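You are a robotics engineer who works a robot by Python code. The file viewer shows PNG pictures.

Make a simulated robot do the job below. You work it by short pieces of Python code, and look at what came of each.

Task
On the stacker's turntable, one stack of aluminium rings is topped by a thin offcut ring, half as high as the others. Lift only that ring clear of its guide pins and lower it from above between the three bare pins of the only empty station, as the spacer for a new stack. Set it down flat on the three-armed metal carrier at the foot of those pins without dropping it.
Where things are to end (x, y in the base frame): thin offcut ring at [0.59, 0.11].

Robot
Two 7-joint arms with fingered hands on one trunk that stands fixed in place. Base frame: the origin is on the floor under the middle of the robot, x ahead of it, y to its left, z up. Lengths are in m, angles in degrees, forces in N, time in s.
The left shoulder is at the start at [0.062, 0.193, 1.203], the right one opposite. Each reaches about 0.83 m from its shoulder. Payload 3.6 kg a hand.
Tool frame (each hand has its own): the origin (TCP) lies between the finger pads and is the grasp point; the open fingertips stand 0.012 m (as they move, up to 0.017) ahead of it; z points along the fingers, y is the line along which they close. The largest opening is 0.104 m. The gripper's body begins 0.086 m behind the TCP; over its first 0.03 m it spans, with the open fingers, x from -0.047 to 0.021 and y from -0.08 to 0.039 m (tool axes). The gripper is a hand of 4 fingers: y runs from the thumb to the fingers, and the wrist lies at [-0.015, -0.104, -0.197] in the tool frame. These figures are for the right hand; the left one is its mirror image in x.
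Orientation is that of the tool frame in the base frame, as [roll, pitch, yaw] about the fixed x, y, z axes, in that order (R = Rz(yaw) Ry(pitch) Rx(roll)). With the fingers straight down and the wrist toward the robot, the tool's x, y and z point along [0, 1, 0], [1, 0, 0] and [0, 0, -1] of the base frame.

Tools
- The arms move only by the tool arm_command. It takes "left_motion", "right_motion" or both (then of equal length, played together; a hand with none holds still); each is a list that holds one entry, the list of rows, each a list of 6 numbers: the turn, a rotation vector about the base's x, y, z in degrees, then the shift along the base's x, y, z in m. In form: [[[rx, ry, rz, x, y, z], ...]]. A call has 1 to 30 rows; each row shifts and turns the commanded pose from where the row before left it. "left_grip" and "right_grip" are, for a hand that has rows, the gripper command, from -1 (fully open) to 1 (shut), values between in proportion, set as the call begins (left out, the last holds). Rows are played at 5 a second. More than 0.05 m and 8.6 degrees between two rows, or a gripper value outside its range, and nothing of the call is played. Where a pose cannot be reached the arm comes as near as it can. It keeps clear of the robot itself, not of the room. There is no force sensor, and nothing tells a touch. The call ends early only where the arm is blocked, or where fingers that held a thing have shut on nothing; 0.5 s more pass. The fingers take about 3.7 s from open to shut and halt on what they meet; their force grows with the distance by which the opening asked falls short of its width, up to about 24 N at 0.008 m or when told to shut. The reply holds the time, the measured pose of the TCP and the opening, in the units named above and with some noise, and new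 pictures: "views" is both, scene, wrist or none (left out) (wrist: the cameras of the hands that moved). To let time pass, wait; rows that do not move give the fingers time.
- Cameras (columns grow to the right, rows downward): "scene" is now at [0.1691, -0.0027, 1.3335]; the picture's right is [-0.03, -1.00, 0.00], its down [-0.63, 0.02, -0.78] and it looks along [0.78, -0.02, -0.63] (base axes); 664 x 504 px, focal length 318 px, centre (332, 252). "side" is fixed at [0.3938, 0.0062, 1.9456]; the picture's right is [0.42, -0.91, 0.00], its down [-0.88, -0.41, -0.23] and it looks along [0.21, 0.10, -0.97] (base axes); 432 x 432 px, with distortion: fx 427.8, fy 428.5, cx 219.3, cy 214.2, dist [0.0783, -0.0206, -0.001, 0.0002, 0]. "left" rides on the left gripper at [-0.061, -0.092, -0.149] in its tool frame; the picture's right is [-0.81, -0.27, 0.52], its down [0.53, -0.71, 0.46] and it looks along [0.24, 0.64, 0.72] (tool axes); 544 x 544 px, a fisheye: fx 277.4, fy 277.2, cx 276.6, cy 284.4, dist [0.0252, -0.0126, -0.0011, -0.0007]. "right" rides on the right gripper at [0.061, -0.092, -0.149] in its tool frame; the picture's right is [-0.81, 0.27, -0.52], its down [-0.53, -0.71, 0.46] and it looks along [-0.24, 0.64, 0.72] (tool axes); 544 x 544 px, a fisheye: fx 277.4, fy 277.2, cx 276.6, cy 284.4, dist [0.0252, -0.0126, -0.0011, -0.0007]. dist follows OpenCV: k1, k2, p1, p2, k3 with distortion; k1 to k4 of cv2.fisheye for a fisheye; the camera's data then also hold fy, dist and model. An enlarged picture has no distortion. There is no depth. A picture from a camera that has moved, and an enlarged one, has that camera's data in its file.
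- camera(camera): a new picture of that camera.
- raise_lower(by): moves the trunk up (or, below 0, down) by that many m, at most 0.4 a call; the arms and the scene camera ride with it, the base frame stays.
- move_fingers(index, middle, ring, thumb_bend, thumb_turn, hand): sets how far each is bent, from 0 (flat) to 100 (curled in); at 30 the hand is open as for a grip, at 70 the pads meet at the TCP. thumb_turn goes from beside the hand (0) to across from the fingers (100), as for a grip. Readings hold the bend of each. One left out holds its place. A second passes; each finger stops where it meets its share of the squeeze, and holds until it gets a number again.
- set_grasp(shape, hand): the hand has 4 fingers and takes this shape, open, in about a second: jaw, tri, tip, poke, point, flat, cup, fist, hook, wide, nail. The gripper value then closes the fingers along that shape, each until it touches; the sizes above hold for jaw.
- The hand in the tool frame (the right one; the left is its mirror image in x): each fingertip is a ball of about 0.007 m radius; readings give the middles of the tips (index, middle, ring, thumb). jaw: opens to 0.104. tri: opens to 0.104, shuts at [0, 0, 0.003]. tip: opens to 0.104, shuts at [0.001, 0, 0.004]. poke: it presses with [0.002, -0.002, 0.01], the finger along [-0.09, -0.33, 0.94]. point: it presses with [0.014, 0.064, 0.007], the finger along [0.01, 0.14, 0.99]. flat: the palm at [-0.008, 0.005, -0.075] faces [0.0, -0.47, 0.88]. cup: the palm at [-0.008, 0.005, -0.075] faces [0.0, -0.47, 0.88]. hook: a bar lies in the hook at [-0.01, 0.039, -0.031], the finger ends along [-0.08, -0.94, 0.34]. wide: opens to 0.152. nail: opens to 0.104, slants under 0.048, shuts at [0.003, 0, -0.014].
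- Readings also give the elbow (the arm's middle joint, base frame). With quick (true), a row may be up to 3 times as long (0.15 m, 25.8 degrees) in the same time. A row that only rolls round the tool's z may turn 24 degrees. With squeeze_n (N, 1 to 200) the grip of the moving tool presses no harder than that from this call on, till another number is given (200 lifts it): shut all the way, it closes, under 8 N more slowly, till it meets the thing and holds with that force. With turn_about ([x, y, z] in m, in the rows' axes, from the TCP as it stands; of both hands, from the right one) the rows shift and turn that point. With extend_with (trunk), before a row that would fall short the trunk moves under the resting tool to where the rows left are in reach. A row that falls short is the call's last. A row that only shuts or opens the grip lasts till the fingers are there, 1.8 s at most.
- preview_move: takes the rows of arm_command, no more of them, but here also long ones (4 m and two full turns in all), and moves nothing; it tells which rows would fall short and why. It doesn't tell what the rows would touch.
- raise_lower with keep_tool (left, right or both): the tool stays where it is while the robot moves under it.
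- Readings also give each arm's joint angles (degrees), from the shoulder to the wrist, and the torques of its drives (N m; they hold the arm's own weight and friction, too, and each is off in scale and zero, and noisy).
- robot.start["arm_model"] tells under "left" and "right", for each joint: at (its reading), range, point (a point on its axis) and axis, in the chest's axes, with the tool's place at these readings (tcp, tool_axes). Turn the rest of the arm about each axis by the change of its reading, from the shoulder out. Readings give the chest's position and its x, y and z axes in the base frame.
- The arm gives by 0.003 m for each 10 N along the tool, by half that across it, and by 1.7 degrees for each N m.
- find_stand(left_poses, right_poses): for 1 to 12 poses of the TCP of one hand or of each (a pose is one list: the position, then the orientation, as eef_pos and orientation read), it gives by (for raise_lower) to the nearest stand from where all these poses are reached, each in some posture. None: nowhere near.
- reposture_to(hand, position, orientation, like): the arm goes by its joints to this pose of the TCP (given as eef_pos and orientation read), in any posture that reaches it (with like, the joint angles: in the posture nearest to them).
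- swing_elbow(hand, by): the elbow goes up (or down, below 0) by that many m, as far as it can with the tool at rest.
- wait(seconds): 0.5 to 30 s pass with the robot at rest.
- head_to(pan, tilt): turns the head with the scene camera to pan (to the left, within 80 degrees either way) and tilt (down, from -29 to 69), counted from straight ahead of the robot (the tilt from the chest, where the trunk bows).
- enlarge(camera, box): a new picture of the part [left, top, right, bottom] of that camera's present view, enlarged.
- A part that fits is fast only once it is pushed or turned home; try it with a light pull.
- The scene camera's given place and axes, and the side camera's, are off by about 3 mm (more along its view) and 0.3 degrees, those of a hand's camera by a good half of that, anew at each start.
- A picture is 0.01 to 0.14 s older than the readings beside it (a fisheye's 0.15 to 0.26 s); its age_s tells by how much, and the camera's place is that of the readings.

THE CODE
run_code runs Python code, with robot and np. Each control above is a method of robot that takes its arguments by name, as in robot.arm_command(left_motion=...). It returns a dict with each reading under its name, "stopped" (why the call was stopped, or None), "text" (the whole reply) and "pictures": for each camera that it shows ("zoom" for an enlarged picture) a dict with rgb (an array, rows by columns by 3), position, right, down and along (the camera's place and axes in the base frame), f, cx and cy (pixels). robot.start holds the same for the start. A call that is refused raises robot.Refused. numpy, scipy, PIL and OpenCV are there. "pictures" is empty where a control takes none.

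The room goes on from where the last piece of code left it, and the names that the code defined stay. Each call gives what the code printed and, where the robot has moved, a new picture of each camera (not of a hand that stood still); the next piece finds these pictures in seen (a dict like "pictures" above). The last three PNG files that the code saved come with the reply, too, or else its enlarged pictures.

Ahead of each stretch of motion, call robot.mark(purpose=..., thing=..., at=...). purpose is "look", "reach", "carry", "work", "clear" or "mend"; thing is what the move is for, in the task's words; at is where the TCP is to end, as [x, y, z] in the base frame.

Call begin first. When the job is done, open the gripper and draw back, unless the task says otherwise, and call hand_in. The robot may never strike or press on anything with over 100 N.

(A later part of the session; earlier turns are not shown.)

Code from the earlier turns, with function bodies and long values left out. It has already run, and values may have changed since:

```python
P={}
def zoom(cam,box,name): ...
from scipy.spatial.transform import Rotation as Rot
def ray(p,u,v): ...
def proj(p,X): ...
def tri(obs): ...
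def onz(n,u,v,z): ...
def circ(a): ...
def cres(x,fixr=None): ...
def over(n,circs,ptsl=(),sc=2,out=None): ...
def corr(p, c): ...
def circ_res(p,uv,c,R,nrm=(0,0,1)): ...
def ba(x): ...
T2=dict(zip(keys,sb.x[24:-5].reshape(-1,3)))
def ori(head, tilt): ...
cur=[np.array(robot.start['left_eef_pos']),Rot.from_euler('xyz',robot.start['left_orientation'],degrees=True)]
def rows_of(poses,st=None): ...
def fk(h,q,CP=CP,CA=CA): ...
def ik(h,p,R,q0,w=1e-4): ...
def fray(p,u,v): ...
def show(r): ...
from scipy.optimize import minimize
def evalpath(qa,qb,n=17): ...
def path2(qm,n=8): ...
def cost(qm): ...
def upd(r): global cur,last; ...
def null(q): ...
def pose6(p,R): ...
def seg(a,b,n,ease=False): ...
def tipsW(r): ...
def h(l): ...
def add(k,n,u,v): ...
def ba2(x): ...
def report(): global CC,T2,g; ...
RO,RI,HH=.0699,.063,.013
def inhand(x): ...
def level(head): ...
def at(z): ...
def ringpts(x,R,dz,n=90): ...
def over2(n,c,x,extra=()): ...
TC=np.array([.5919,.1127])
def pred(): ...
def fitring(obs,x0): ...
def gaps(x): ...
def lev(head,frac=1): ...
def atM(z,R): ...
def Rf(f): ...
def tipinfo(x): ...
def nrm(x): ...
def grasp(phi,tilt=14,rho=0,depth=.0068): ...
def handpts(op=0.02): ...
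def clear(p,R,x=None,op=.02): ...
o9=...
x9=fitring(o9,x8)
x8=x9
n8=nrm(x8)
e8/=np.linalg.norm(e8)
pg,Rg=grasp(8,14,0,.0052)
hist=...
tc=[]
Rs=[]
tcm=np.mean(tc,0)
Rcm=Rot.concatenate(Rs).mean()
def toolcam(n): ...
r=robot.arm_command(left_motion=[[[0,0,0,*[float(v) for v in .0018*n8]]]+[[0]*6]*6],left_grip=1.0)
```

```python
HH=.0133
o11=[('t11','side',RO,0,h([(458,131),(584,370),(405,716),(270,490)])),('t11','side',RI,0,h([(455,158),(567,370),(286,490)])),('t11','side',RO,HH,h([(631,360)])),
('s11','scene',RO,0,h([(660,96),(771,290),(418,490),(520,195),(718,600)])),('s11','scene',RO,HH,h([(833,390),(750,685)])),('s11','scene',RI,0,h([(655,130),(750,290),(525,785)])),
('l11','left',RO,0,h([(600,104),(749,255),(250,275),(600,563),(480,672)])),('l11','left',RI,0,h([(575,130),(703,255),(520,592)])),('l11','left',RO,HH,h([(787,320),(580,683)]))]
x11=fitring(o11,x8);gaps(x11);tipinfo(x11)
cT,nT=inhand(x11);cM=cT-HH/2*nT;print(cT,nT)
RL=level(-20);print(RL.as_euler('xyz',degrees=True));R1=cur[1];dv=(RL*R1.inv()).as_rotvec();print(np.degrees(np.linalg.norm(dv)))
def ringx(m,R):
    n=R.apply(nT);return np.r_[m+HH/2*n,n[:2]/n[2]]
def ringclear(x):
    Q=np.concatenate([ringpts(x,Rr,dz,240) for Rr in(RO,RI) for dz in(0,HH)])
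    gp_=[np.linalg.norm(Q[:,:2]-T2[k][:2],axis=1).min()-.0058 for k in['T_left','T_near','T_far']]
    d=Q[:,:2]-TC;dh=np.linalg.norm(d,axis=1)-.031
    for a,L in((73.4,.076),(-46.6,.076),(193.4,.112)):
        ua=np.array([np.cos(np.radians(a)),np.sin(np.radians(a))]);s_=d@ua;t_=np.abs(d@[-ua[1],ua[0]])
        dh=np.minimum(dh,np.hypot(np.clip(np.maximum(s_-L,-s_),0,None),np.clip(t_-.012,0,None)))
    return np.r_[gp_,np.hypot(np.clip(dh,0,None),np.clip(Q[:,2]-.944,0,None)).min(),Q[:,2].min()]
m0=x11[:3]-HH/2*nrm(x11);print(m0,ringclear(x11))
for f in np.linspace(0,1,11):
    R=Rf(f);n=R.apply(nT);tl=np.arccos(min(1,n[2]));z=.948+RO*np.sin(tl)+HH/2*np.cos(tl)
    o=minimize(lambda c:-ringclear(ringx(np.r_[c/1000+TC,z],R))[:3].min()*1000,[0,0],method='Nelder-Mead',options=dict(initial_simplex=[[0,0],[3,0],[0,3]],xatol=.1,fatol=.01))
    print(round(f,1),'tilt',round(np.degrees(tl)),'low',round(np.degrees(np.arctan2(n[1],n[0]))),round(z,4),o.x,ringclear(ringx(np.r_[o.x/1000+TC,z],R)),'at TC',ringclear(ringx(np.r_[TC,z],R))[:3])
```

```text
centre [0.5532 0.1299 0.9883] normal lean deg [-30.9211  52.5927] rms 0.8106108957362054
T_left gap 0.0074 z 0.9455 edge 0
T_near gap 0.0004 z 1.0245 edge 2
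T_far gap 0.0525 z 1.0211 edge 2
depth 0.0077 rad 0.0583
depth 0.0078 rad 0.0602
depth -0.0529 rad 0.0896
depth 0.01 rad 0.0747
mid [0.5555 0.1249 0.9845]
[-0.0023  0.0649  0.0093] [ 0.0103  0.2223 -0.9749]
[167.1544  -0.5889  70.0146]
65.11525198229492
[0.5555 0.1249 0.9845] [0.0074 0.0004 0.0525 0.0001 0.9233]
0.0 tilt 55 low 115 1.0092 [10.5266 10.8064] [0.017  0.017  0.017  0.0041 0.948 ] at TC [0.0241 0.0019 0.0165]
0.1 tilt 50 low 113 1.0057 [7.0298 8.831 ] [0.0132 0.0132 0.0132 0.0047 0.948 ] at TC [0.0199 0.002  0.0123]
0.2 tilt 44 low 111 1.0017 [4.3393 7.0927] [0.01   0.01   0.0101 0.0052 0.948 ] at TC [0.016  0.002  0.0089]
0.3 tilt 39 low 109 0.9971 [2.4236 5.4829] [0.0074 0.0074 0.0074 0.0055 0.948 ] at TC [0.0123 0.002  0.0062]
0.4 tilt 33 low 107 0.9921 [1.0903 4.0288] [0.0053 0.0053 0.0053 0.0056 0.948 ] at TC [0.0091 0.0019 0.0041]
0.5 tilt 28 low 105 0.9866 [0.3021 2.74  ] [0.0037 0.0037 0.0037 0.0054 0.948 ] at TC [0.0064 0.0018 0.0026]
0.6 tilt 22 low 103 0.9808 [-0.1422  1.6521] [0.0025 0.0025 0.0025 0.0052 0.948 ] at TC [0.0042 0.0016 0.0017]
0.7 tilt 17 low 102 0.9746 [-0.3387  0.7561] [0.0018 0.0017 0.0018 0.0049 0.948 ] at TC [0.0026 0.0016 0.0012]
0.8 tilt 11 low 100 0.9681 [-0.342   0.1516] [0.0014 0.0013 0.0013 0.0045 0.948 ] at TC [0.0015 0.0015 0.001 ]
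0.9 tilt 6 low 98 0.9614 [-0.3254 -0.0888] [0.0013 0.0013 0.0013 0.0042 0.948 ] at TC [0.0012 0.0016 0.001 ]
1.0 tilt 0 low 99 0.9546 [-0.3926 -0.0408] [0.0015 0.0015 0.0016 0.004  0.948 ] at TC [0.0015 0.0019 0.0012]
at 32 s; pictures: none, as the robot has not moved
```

```python
from scipy.interpolate import PchipInterpolator
W=np.array([[0,*m0],[0.0,.5575,.1275,.990],[.02,.5615,.1285,1.001],[.06,.570,.128,1.009],[.12,.581,.125,1.009],[.2,.590,.1213,1.005],[.3,.5935,.1184,1.0],[.4,.593,.1168,.995],[.45,.5926,.1161,.992]])
sp=PchipInterpolator(np.arange(len(W))*2.,W);poses=[];ok=True
for t in range(1,17):
    w=sp(t);R=Rf(w[0]);p=w[1:]-R.apply(cM);poses.append((p,R));rc=ringclear(ringx(w[1:],R));hc=clear(p,R,None,.009);print(t,p,rc,hc)
    if t>2: ok&=rc[:4].min()>.002 and hc['pins']>.008
tx=robot.preview_move(left_motion=[rows_of(poses+[atM(.95,RL)])])['text'];print(tx,ok)
if ok and 'every row' in tx:
    robot.mark(purpose='mend',thing='thin offcut ring',at=[float(v) for v in atM(.9505,RL)[0]])
    r=robot.arm_command(left_motion=[rows_of(poses)]);show(r);upd(r)
    zoom('left',[215,200,375,400],'l12');zoom('scene',[195,215,310,335],'s12');zoom('side',[170,180,255,265],'t12')
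    xp=pred();print(xp);gaps(xp)
    for n,c in [('l12','left'),('t12','side'),('s12','scene')]: over2(n,c,xp,list(tipsW(last)))
```

```text
1 [0.4945 0.107  0.9775] [0.0058 0.002  0.0528 0.0012 0.9255] {'pins': 0.0291, 'stack': 0.0906, 'zmin': 0.9613}
2 [0.4957 0.108  0.9808] [0.0047 0.0031 0.0524 0.0031 0.9288] {'pins': 0.0293, 'stack': 0.089, 'zmin': 0.9646}
3 [0.4973 0.109  0.986 ] [0.0039 0.0037 0.0513 0.0067 0.9343] {'pins': 0.0293, 'stack': 0.0869, 'zmin': 0.9699}
4 [0.4995 0.1099 0.9916] [0.0032 0.004  0.0491 0.0107 0.9405] {'pins': 0.029, 'stack': 0.0842, 'zmin': 0.9755}
5 [0.503  0.1105 0.9965] [0.0029 0.0041 0.0453 0.0138 0.9462] {'pins': 0.028, 'stack': 0.0805, 'zmin': 0.9806}
6 [0.5075 0.1112 0.9992] [0.0029 0.0044 0.0405 0.015  0.9498] {'pins': 0.0269, 'stack': 0.0759, 'zmin': 0.9834}
7 [0.5127 0.1113 0.9989] [0.0037 0.0047 0.0345 0.0137 0.9508] {'pins': 0.0256, 'stack': 0.0713, 'zmin': 0.9833}
8 [0.5179 0.111  0.9987] [0.005  0.0051 0.0278 0.0129 0.9521] {'pins': 0.0245, 'stack': 0.0669, 'zmin': 0.9832}
9 [0.5227 0.1109 0.997 ] [0.0062 0.0061 0.0214 0.0114 0.9521] {'pins': 0.0236, 'stack': 0.063, 'zmin': 0.9814}
10 [0.5263 0.111  0.9943] [0.0072 0.0068 0.0157 0.0097 0.9513] {'pins': 0.0232, 'stack': 0.0599, 'zmin': 0.9785}
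11 [0.5283 0.1117 0.9918] [0.0074 0.0072 0.0113 0.0089 0.9511] {'pins': 0.0239, 'stack': 0.0575, 'zmin': 0.9758}
12 [0.5292 0.1129 0.9893] [0.007  0.007  0.0082 0.0085 0.9509] {'pins': 0.0253, 'stack': 0.0559, 'zmin': 0.9731}
13 [0.5288 0.1145 0.9868] [0.0061 0.0061 0.0064 0.0085 0.9509] {'pins': 0.0265, 'stack': 0.055, 'zmin': 0.9705}
14 [0.5284 0.116  0.9847] [0.0052 0.0054 0.0053 0.0085 0.9509] {'pins': 0.0274, 'stack': 0.0543, 'zmin': 0.9683}
15 [0.5281 0.117  0.9832] [0.0048 0.0048 0.0047 0.0083 0.9508] {'pins': 0.0281, 'stack': 0.0541, 'zmin': 0.9667}
16 [0.5279 0.1177 0.9821] [0.0044 0.0045 0.0044 0.0081 0.9506] {'pins': 0.0285, 'stack': 0.0539, 'zmin': 0.9656}
every row is in reach
left fingertips at the last pose, as now bent (base frame): [[0.534, 0.125, 0.95], [0.54, 0.143, 0.95], [0.52, 0.167, 1.01], [0.522, 0.14, 0.948]] True
None {'t': 35.2, 'left_eef_pos': [0.5273, 0.1183, 0.9824], 'left_orientation': [157.3, 28.5, 86.5], 'left_finger_gap': 0.0017, 'left_shape': 'tri', 'left_bend': [70.0, 69.0, 100.0, 67.0, 100.0], 'left_fingertips': [[-0.0133, 0.0046, 0.0022], [0.0094, 0.008, 0.005], [0.0254, -0.0038, -0.0646], [0.0031, -0.01, 0.0025]], 'left_joint angles': [70.2, 59.8, -59.6, 128.2, 17.0, -51.7, 91.1], 'left_joint torques': [10.82, 3.12, 5.98, 3.59, -0.45, 0.93, -0.08], 'left_elbow': [0.1997, 0.4491, 1.0869], "left joints allow a turn about the tool's z of": [340.0, -110.0], 'chest position': [0.0458, 0.0006, 1.2114]}
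l12 {'position': array([0.3861, 0.1224, 1.1038]), 'right': array([-0.1154, -0.9852, -0.1263]), 'down': array([-0.4733,  0.1663, -0.865 ]), 'along': array([ 0.8733, -0.04  , -0.4855]), 'f': 690.7, 'cx': 219.0, 'cy': 225.5, 'age_s': 0.218} (544, 544, 3)
s12 {'position': array([ 0.1693, -0.0024,  1.3335]), 'right': array([-0.0304, -0.9995,  0.0002]), 'down': array([-0.6273,  0.0189, -0.7786]), 'along': array([ 0.7782, -0.0237, -0.6276]), 'f': 1334.1, 'cx': 665.9, 'cy': 155.4, 'age_s': 0.021} (504, 664, 3)
t12 {'position': array([0.3938, 0.0062, 1.9456]), 'right': array([ 0.4168, -0.909 ,  0.    ]), 'down': array([-0.8845, -0.4056, -0.2303]), 'along': array([ 0.2093,  0.096 , -0.9731]), 'f': 2176.0, 'cx': 250.3, 'cy': 173.8, 'age_s': 0.045} (432, 432, 3)
[ 0.591   0.1202  0.998  -0.1644  0.5676]
T_left gap 0.0034 z 0.9629 edge 0
T_near gap 0.0046 z 0.9998 edge 2
T_far gap 0.0054 z 1.0113 edge 2
at 35 s; pictures: scene, left, side, o_l12.png, o_t12.png, o_s12.png
```

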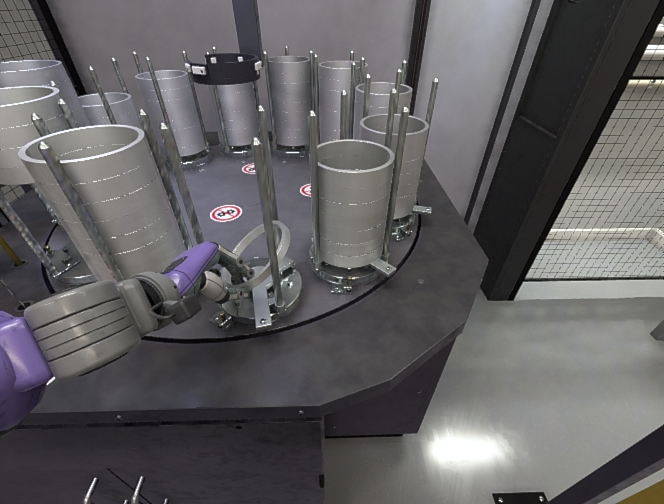

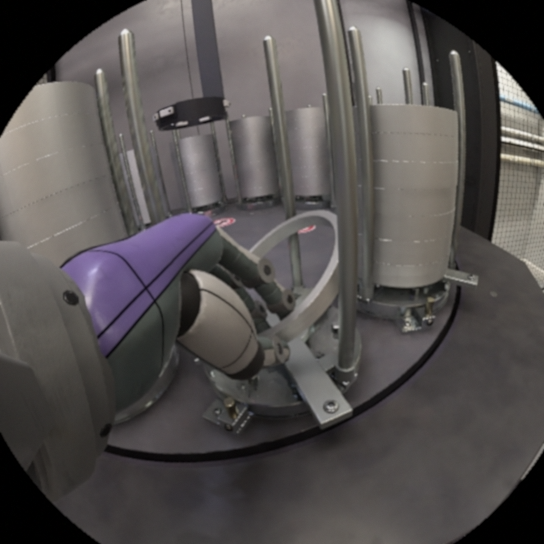

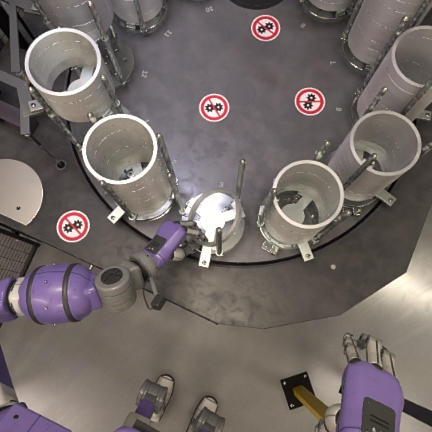

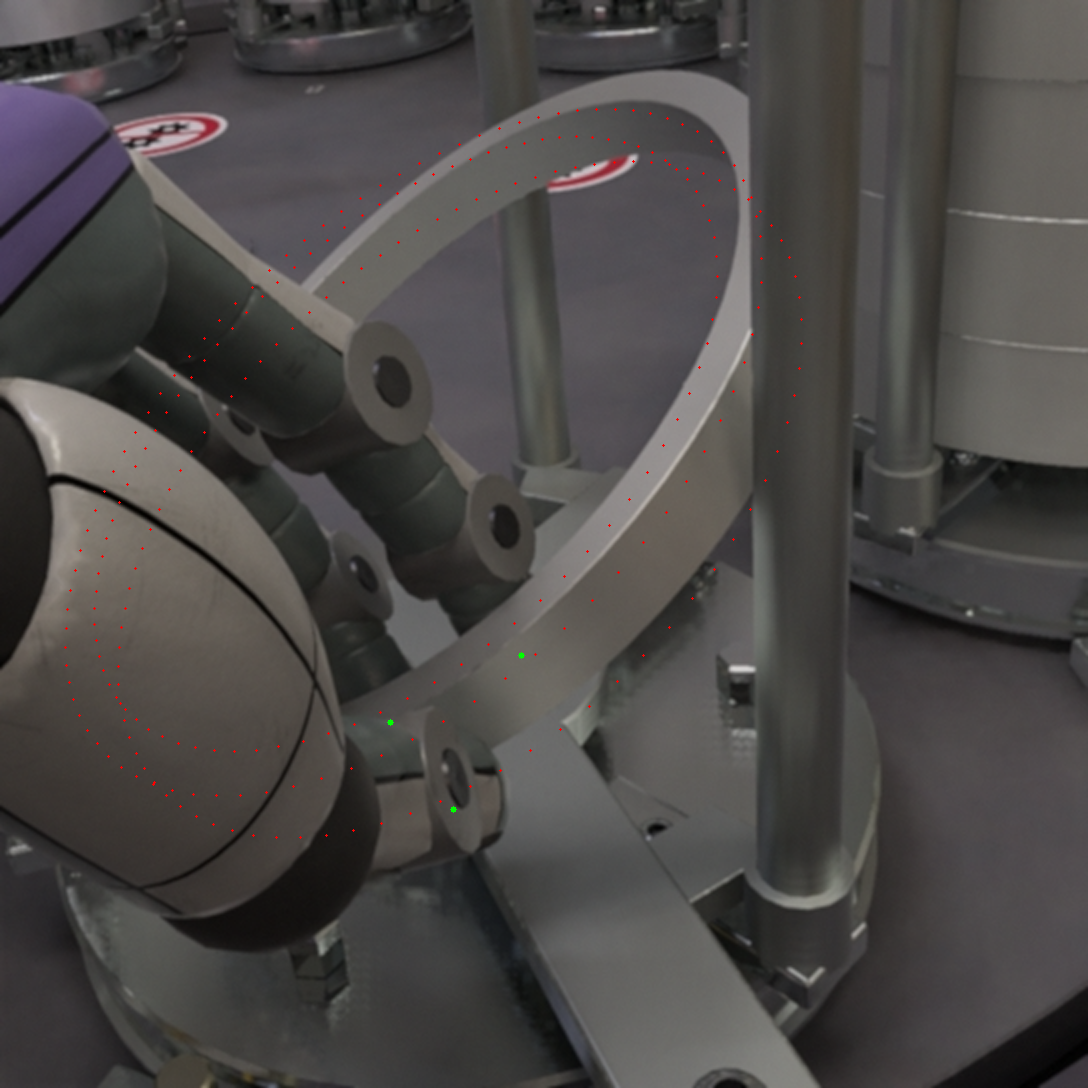

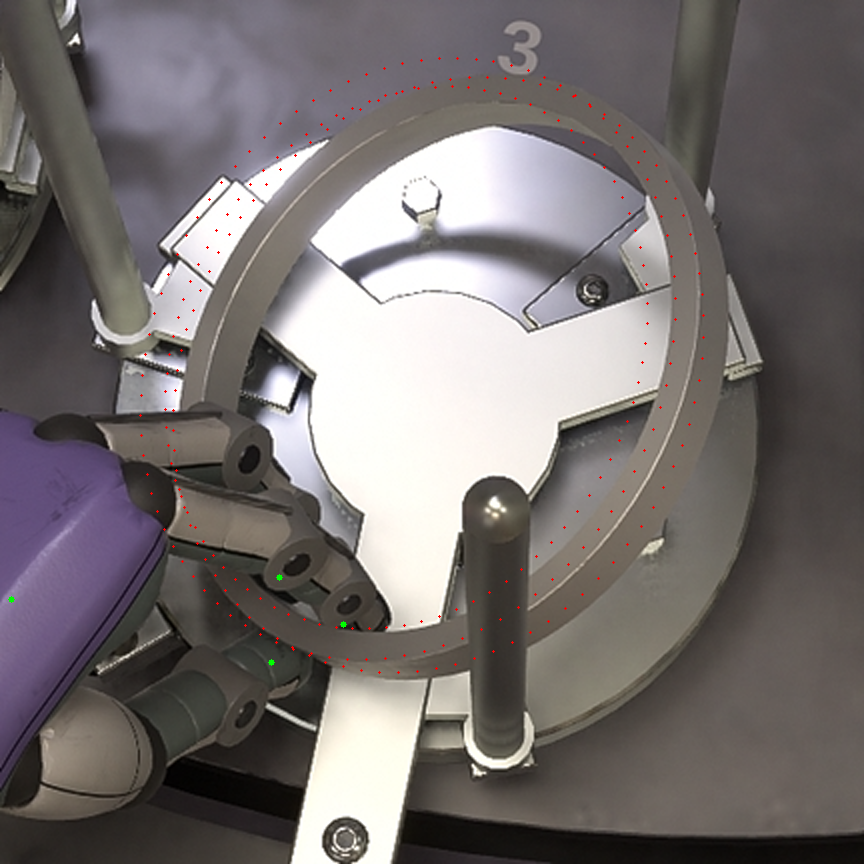

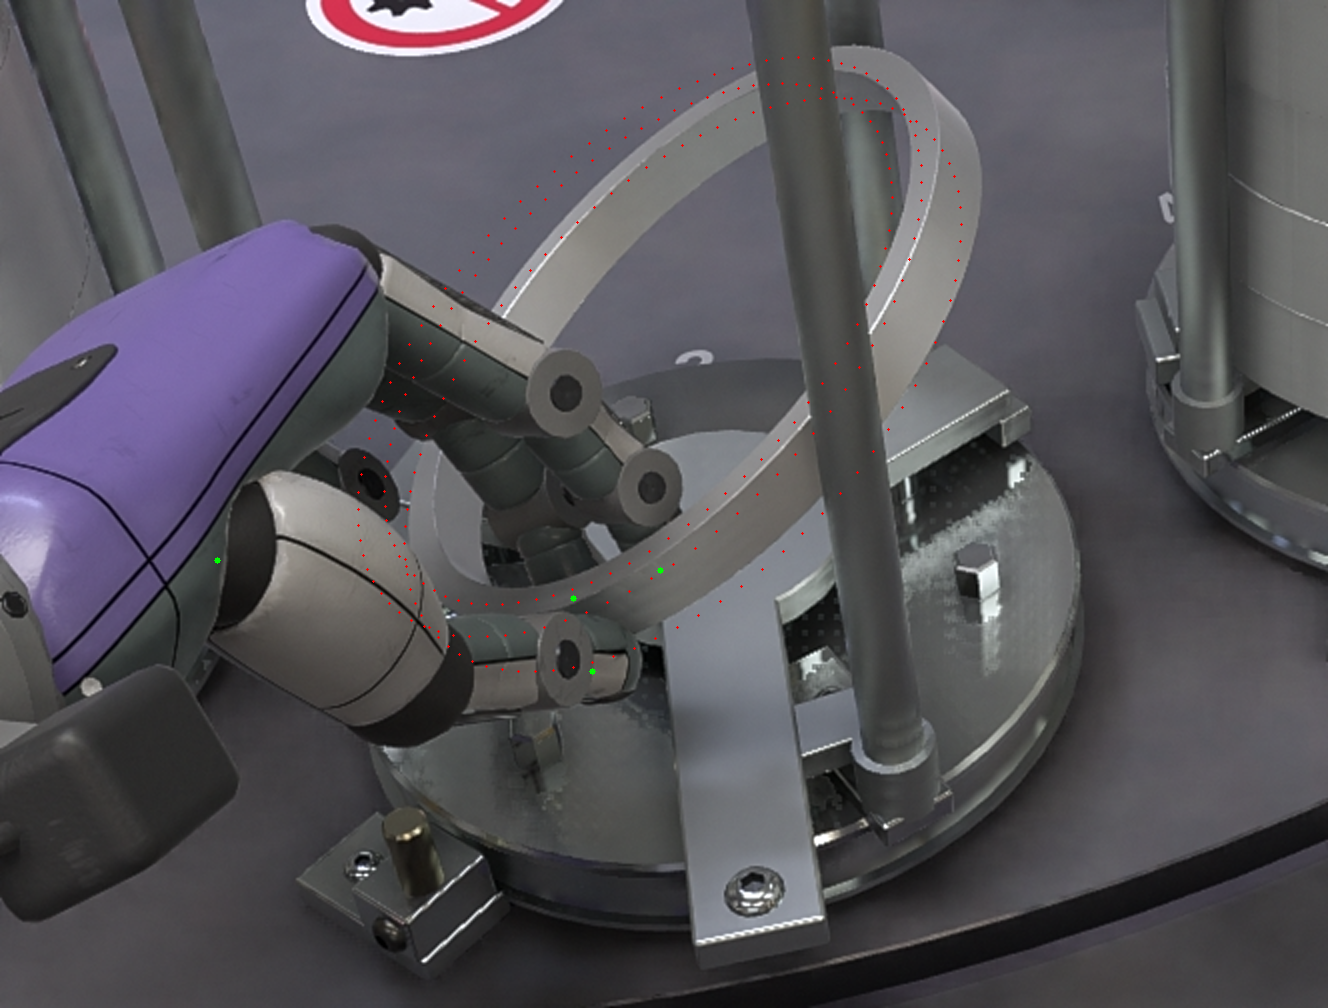

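```python
oT=[('t12','side',RO,0,h([(512,74),(698,290),(395,661),(181,425),(300,168),(600,551)])),('t12','side',RI,0,h([(505,102),(672,290),(395,632),(205,395)])),('t12','side',RO,HH,h([(728,310),(410,680)]))]
oS=[('s12','scene',RO,0,h([(855,45),(940,150),(408,525),(600,181),(700,527),(505,615),(880,320)])),('s12','scene',RO,HH,h([(982,180),(750,566)])),('s12','scene',RI,0,h([(845,72),(912,160),(520,589)]))]
oL=[('l12','left',RO,0,h([(665,70),(302,287),(450,153),(600,560),(750,334),(480,670)])),('l12','left',RI,0,h([(645,101),(738,215),(600,508)])),('l12','left',RO,HH,h([(700,570),(560,708)]))]
for nm,o in [('ST',oS+oT),('L',oL),('all',oS+oT+oL)]:
    print(nm,end=' ');x12=fitring(o,xp)
gaps(x12);tipinfo(x12);print(inhand(x12),cT,nT,ringclear(x12))
```

```text
ST centre [0.5915 0.113  1.0008] normal lean deg [-5.567  34.4772] rms 0.8364268222708442
L centre [0.5929 0.113  1.0005] normal lean deg [-5.6227 34.9701] rms 0.3018410802827334
all centre [0.5916 0.1131 1.0011] normal lean deg [-5.249  34.6457] rms 0.9913289397644497
T_left gap 0.0136 z 0.9611 edge 0
T_near gap 0.0009 z 1.0082 edge 2
T_far gap 0.0011 z 1.0106 edge 2
depth 0.0097 rad 0.0608
depth 0.0091 rad 0.0603
depth -0.0556 rad 0.0927
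depth 0.0124 rad 0.0761
mid [0.5921 0.1093 0.9956]
(array([-0.0101,  0.0656,  0.0103]), array([ 0.1018,  0.2802, -0.9545])) [-0.0023  0.0649  0.0093] [ 0.0103  0.2223 -0.9749] [0.0137 0.001  0.0011 0.0066 0.9502]
at 35 s; pictures: none, as the robot has not moved
```

```python
cT,nT=inhand(x12);cM=cT-HH/2*nT
RL=level(-15);print(RL.as_euler('xyz',degrees=True));R1=cur[1];dv=(RL*R1.inv()).as_rotvec()
def best(R,zlow):
    n=R.apply(nT);tl=np.arccos(min(1,n[2]));z=zlow+RO*np.sin(tl)+HH/2*np.cos(tl)
    o=minimize(lambda c:-(ringclear(ringx(np.r_[c/1000+TC,z],R))[:3]-[0,.001,.0005]).min()*1000,[0,0],method='Nelder-Mead',options=dict(initial_simplex=[[0,0],[3,0],[0,3]],xatol=.1,fatol=.01))
    return np.r_[o.x/1000+TC,z]
m0=x12[:3]-HH/2*nrm(x12);off=m0-best(R1,.949);poses=[]
for f,k in zip([0.01,.04,.09,.16,.24,.32,.40,.48,.55,.61,.65],[.7,.35,.1,0,0,0,0,0,0,0,0]):
    R=Rf(f);m=best(R,.949-.004*f)+k*off;p=m-R.apply(cM);poses.append((p,R));print(p,ringclear(ringx(m,R)),clear(p,R,None,.009))
print(clear(*atM(.9505,RL),None,.009),atM(.9505,RL)[0])
tx=robot.preview_move(left_motion=[rows_of(poses+[atM(.95,RL)])])['text'];print(tx)
if 'every row' in tx:
    r=robot.arm_command(left_motion=[rows_of(poses)]);show(r);upd(r)
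    zoom('left',[215,200,375,400],'l13');zoom('scene',[195,225,310,335],'s13');zoom('side',[170,180,255,265],'t13')
    xp=pred();print(xp);gaps(xp)
    for n,c in [('l13','left'),('t13','side'),('s13','scene')]: over2(n,c,xp,list(tipsW(last)))
```

```text
[163.6387  -5.8417  75.3249]
[0.5272 0.1209 0.9817] [0.011  0.0024 0.0023 0.0063 0.9498] {'pins': 0.0315, 'stack': 0.0522, 'zmin': 0.9652}
[0.5271 0.1243 0.9804] [0.0077 0.0039 0.0037 0.0058 0.9493] {'pins': 0.0347, 'stack': 0.0501, 'zmin': 0.9639}
[0.5268 0.1271 0.9786] [0.005  0.0046 0.0045 0.0054 0.9488] {'pins': 0.0336, 'stack': 0.049, 'zmin': 0.962}
[0.5271 0.1288 0.9763] [0.0035 0.0046 0.0041 0.0049 0.9484] {'pins': 0.0331, 'stack': 0.049, 'zmin': 0.9597}
[0.5273 0.1298 0.9739] [0.0029 0.0039 0.0034 0.0046 0.948 ] {'pins': 0.0335, 'stack': 0.05, 'zmin': 0.9571}
[0.5276 0.1308 0.9714] [0.0023 0.0033 0.0028 0.0042 0.9477] {'pins': 0.0339, 'stack': 0.0513, 'zmin': 0.9546}
[0.5279 0.1319 0.9689] [0.0018 0.0028 0.0023 0.0039 0.9474] {'pins': 0.0343, 'stack': 0.0527, 'zmin': 0.9521}
[0.5282 0.133  0.9665] [0.0014 0.0024 0.0019 0.0034 0.9471] {'pins': 0.0349, 'stack': 0.0542, 'zmin': 0.9497}
[0.5285 0.1339 0.9643] [0.0011 0.0021 0.0017 0.0031 0.9468] {'pins': 0.0354, 'stack': 0.0557, 'zmin': 0.9475}
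[0.5288 0.1348 0.9625] [0.001  0.002  0.0015 0.0028 0.9466] {'pins': 0.0359, 'stack': 0.0571, 'zmin': 0.9457}
[0.529  0.1353 0.9613] [0.0009 0.0019 0.0014 0.0027 0.9464] {'pins': 0.0355, 'stack': 0.0581, 'zmin': 0.9445}
{'pins': 0.0325, 'stack': 0.0648, 'zmin': 0.9332} [0.531  0.1399 0.9496]
every row is in reach
left fingertips at the last pose, as now bent (base frame): [[0.533, 0.125, 0.947], [0.542, 0.146, 0.948], [0.515, 0.163, 1.013], [0.523, 0.145, 0.945]]
None {'t': 37.8, 'left_eef_pos': [0.5304, 0.1344, 0.9613], 'left_orientation': [160.7, 6.1, 79.3], 'left_finger_gap': 0.0016, 'left_shape': 'tri', 'left_bend': [70.0, 69.0, 100.0, 67.0, 100.0], 'left_fingertips': [[-0.0082, 0.0068, 0.0042], [0.0058, 0.0068, 0.0032], [0.0254, -0.0038, -0.0646], [-0.0009, -0.0098, 0.0024]], 'left_joint angles': [80.3, 57.9, -68.3, 125.9, 23.4, -59.1, 68.8], 'left_joint torques': [11.44, 2.46, 6.63, 2.02, -0.85, 0.5, -0.01], 'left_elbow': [0.2228, 0.4428, 1.1034], "left joints allow a turn about the tool's z of": [40.0, -110.0], 'chest position': [0.0458, 0.0003, 1.2109]}
l13 {'position': array([0.387 , 0.1105, 1.0776]), 'right': array([-0.2484, -0.8365, -0.4884]), 'down': array([-0.4274,  0.5472, -0.7197]), 'along': array([ 0.8693,  0.03  , -0.4934]), 'f': 690.7, 'cx': 219.0, 'cy': 225.5, 'age_s': 0.2} (544, 544, 3)
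s13 {'position': array([ 0.1693, -0.0027,  1.333 ]), 'right': array([-0.0304, -0.9995, -0.0001]), 'down': array([-0.6272,  0.0191, -0.7786]), 'along': array([ 0.7783, -0.0236, -0.6275]), 'f': 1455.4, 'cx': 696.3, 'cy': 123.7, 'age_s': 0.036} (504, 664, 3)
t13 {'position': array([0.3938, 0.0062, 1.9456]), 'right': array([ 0.4168, -0.909 ,  0.    ]), 'down': array([-0.8845, -0.4056, -0.2303]), 'along': array([ 0.2093,  0.096 , -0.9731]), 'f': 2176.0, 'cx': 250.3, 'cy': 173.8, 'age_s': 0.027} (432, 432, 3)
[ 0.5929  0.1137  0.9743 -0.012   0.2176]
T_left gap 0.0022 z 0.9594 edge 0
T_near gap 0.0022 z 0.9691 edge 2
T_far gap -0.0003 z 0.968 edge 2
at 38 s; pictures: scene, left, side, o_l13.png, o_t13.png, o_s13.png
```

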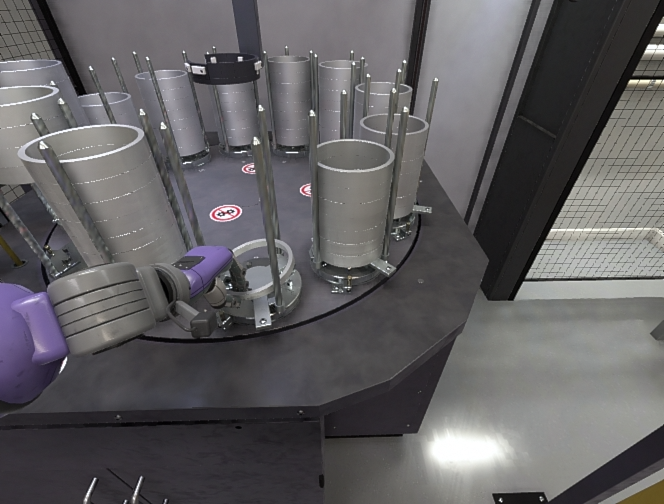

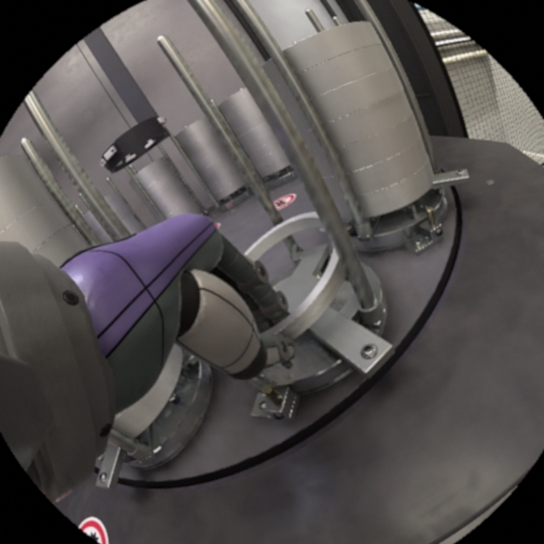

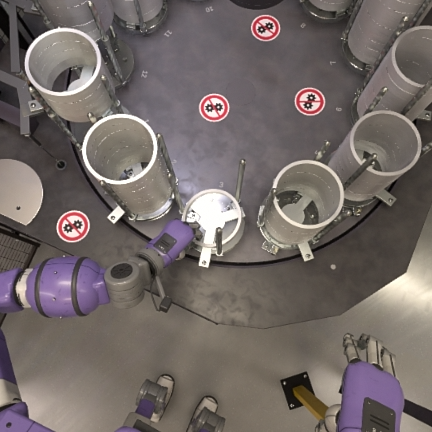

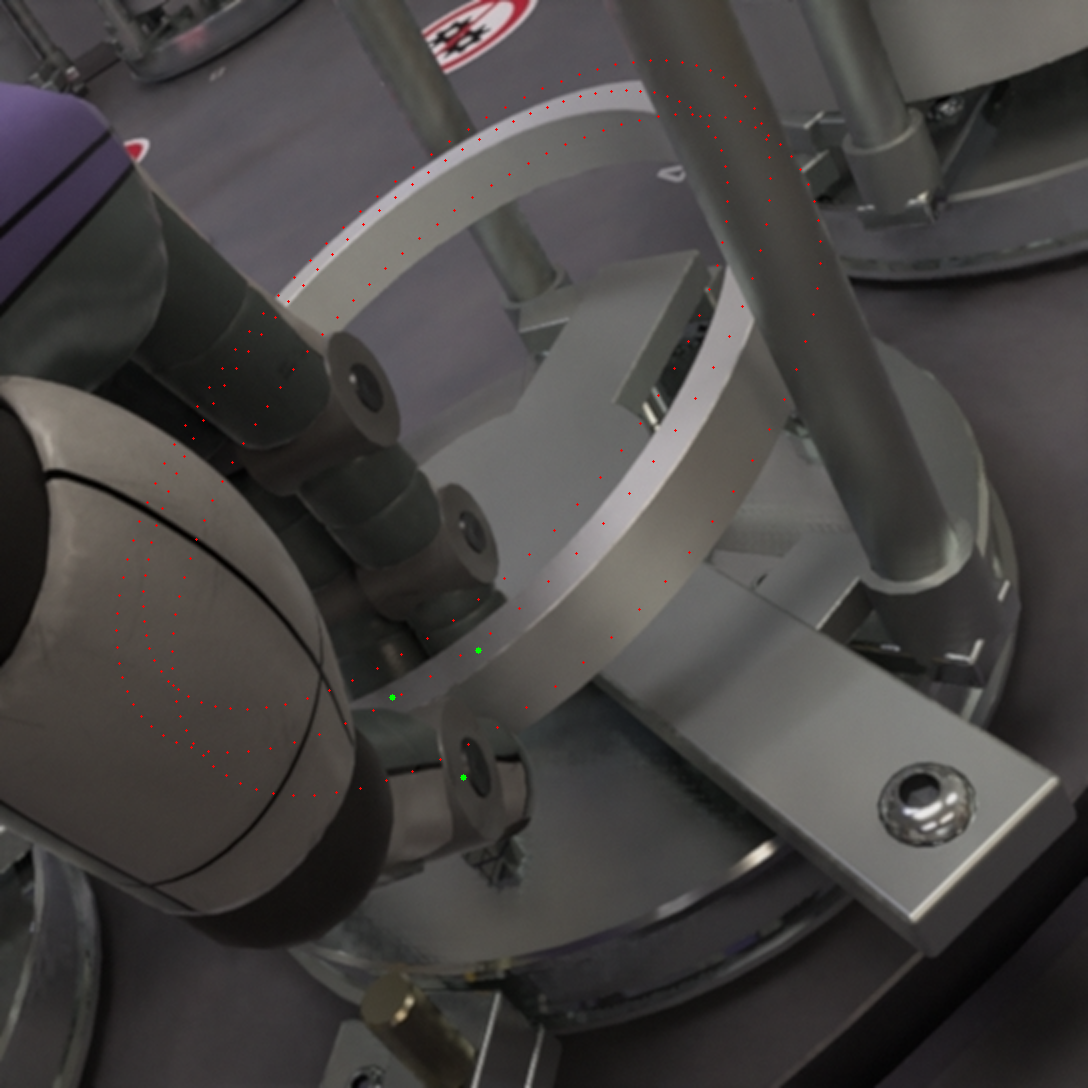

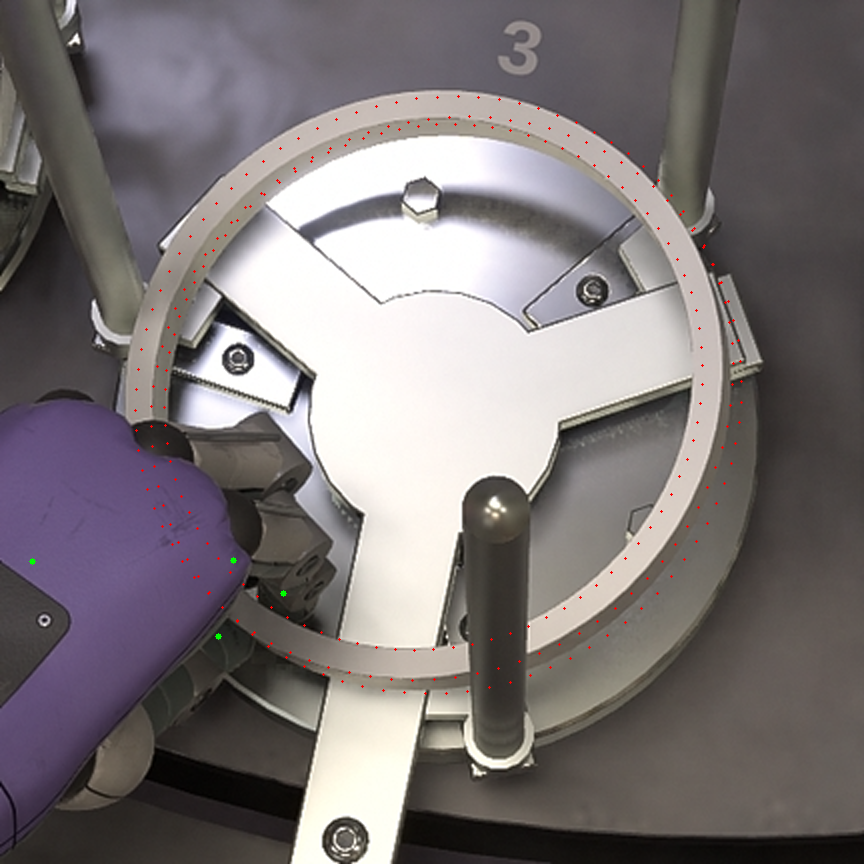

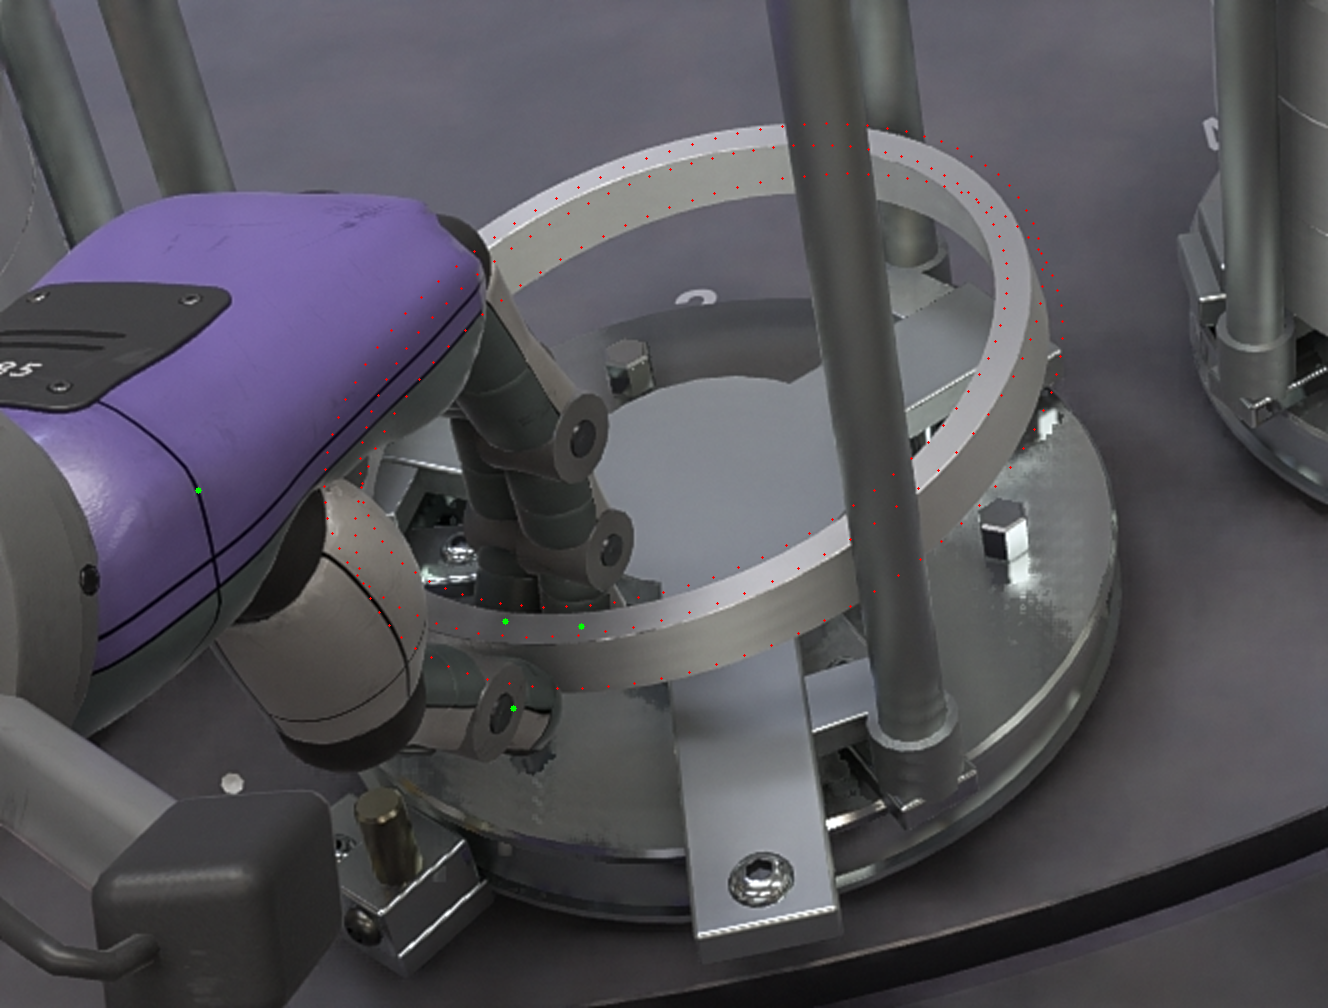

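```python
oT=[('t13','side',RO,0,h([(440,90),(723,360),(410,677),(126,400),(220,178),(600,603)])),('t13','side',RI,0,h([(440,118),(694,360),(410,649),(154,400)])),('t13','side',RO,HH,h([(410,690)]))]
oS=[('s13','scene',RO,0,h([(780,125),(1032,290),(600,168),(480,232),(550,643),(750,596),(920,491),(430,624)])),('s13','scene',RO,HH,h([(1048,335),(750,653),(580,692)])),('s13','scene',RI,0,h([(780,143),(997,290),(550,614)]))]
oL=[('l13','left',RO,0,h([(635,81),(278,297),(450,151),(600,571),(753,318),(480,672)])),('l13','left',RI,0,h([(630,109),(727,265),(600,506)])),('l13','left',RO,HH,h([(700,571),(560,707)]))]
for nm,o in [('ST',oS+oT),('L',oL),('all',oS+oT+oL)]:
    print(nm,end=' ');x13=fitring(o,xp)
gaps(x13);tipinfo(x13);print(inhand(x13),cT,nT,ringclear(x13))
print(tri([('l13c',456,460),('s13c',348,468)]),tri([('l13c',529,390),('s13c',418,454)]),tri([('l13c',348,126),('t13c',372,182)]))
cT,nT=inhand(x13);cM=cT-HH/2*nT
RL=level(-14);R1=cur[1];dv=(RL*R1.inv()).as_rotvec();p,_=atM(.9506,RL);print(RL.as_euler('xyz',degrees=True),p)
tw=p+RL.apply(np.array(last['left_fingertips']));print(tw,np.degrees(np.arctan2(tw[:,1]-TC[1],tw[:,0]-TC[0])))
```

```text
ST centre [0.5931 0.1163 0.9736] normal lean deg [-1.6575 10.8446] rms 1.0015018898446018
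L centre [0.5932 0.1153 0.9716] normal lean deg [-2.0783 11.5179] rms 1.0471619071294418
all centre [0.5933 0.1162 0.9724] normal lean deg [-2.4355 10.7501] rms 2.2763007256602426
T_left gap -0.0006 z 0.9591 edge 0
T_near gap 0.0042 z 0.9646 edge 2
T_far gap 0.0004 z 0.9676 edge 2
depth 0.0078 rad 0.0581
depth 0.0058 rad 0.0599
depth -0.0582 rad 0.0908
depth 0.0098 rad 0.075
mid [0.5936 0.115  0.9659]
(array([-0.0073,  0.0649,  0.0117]), array([ 0.0701,  0.2574, -0.9638])) [-0.0101  0.0656  0.0103] [ 0.1018  0.2802 -0.9545] [-0.0006  0.0043  0.0004  0.0027  0.946 ]
(array([0.4785, 0.098 , 0.9458]), array([0.0011, 0.0011])) (array([0.4849, 0.076 , 0.944 ]), array([0.0012, 0.0012])) (array([0.6349, 0.0515, 0.9403]), array([0.0003, 0.0003]))
[165.0479  -4.018   76.1738] [0.5299 0.1359 0.9524]
[[0.5354 0.1263 0.9495]
 [0.5384 0.1398 0.9514]
 [0.5151 0.1612 1.0154]
 [0.5211 0.1374 0.9475]] [166.5084 153.0997 147.7352 160.7232]
at 38 s; pictures: none, as the robot has not moved
```

```python
m0=x13[:3]-HH/2*nrm(x13);m1=np.array([.5924,.1134,.9498]);poses=[]
for f,k,kz in zip([.08,.22,.39,.56,.72,.86,.96,1,1],[.4,.8,1,1,1,1,1,1,1],[.08,.21,.37,.53,.68,.81,.91,.97,1]):
    R=Rf(f);m=m0+(m1-m0)*[k,k,kz];poses.append((m-R.apply(cM),R))
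r=robot.arm_command(left_motion=[rows_of(poses)]);show(r);upd(r)
zoom('left',[215,200,385,400],'l14');zoom('scene',[205,240,310,335],'s14');zoom('side',[170,180,255,265],'t14')
xp=pred();print(xp);gaps(xp)
for n,c in [('l14','left'),('t14','side'),('s14','scene')]: over2(n,c,np.r_[.5924,.1134,.9573,0,0],list(tipsW(last)))
```

```text
None {'t': 39.7, 'left_eef_pos': [0.5291, 0.1367, 0.9511], 'left_orientation': [165.1, -4.3, 76.0], 'left_finger_gap': 0.0022, 'left_shape': 'tri', 'left_bend': [70.0, 70.0, 100.0, 67.0, 100.0], 'left_fingertips': [[-0.0067, 0.0068, 0.004], [0.0077, 0.0075, 0.0039], [0.0254, -0.0038, -0.0646], [-0.0004, -0.0097, 0.0013]], 'left_joint angles': [84.5, 54.3, -71.5, 124.4, 26.4, -66.6, 58.8], 'left_joint torques': [13.16, 2.3, 6.53, 1.95, -0.8, 0.14, -0.08], 'left_elbow': [0.2439, 0.4277, 1.1043], "left joints allow a turn about the tool's z of": [220.0, -60.0], 'chest position': [0.0458, 0.0003, 1.2109]}
l14 {'position': array([0.3883, 0.0993, 1.0674]), 'right': array([-0.3162, -0.7095, -0.6297]), 'down': array([-0.4149,  0.7004, -0.5808]), 'along': array([ 0.8532,  0.0776, -0.5159]), 'f': 683.9, 'cx': 204.3, 'cy': 225.5, 'age_s': 0.216} (544, 544, 3)
s14 {'position': array([ 0.1693, -0.0028,  1.333 ]), 'right': array([-0.0304, -0.9995, -0.0001]), 'down': array([-0.6272,  0.0191, -0.7786]), 'along': array([ 0.7783, -0.0236, -0.6275]), 'f': 1685.2, 'cx': 727.2, 'cy': 63.7, 'age_s': 0.019} (504, 664, 3)
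t14 {'position': array([0.3938, 0.0062, 1.9456]), 'right': array([ 0.4168, -0.909 ,  0.    ]), 'down': array([-0.8845, -0.4056, -0.2303]), 'along': array([ 0.2093,  0.096 , -0.9731]), 'f': 2176.0, 'cx': 250.3, 'cy': 173.8, 'age_s': 0.043} (432, 432, 3)
[ 0.5911  0.1133  0.9559 -0.0003 -0.005 ]
T_left gap 0.0007 z 0.9429 edge 2
T_near gap 0.0015 z 0.9557 edge 0
T_far gap 0.0022 z 0.9558 edge 0
at 40 s; pictures: scene, left, side, o_l14.png, o_t14.png, o_s14.png
```

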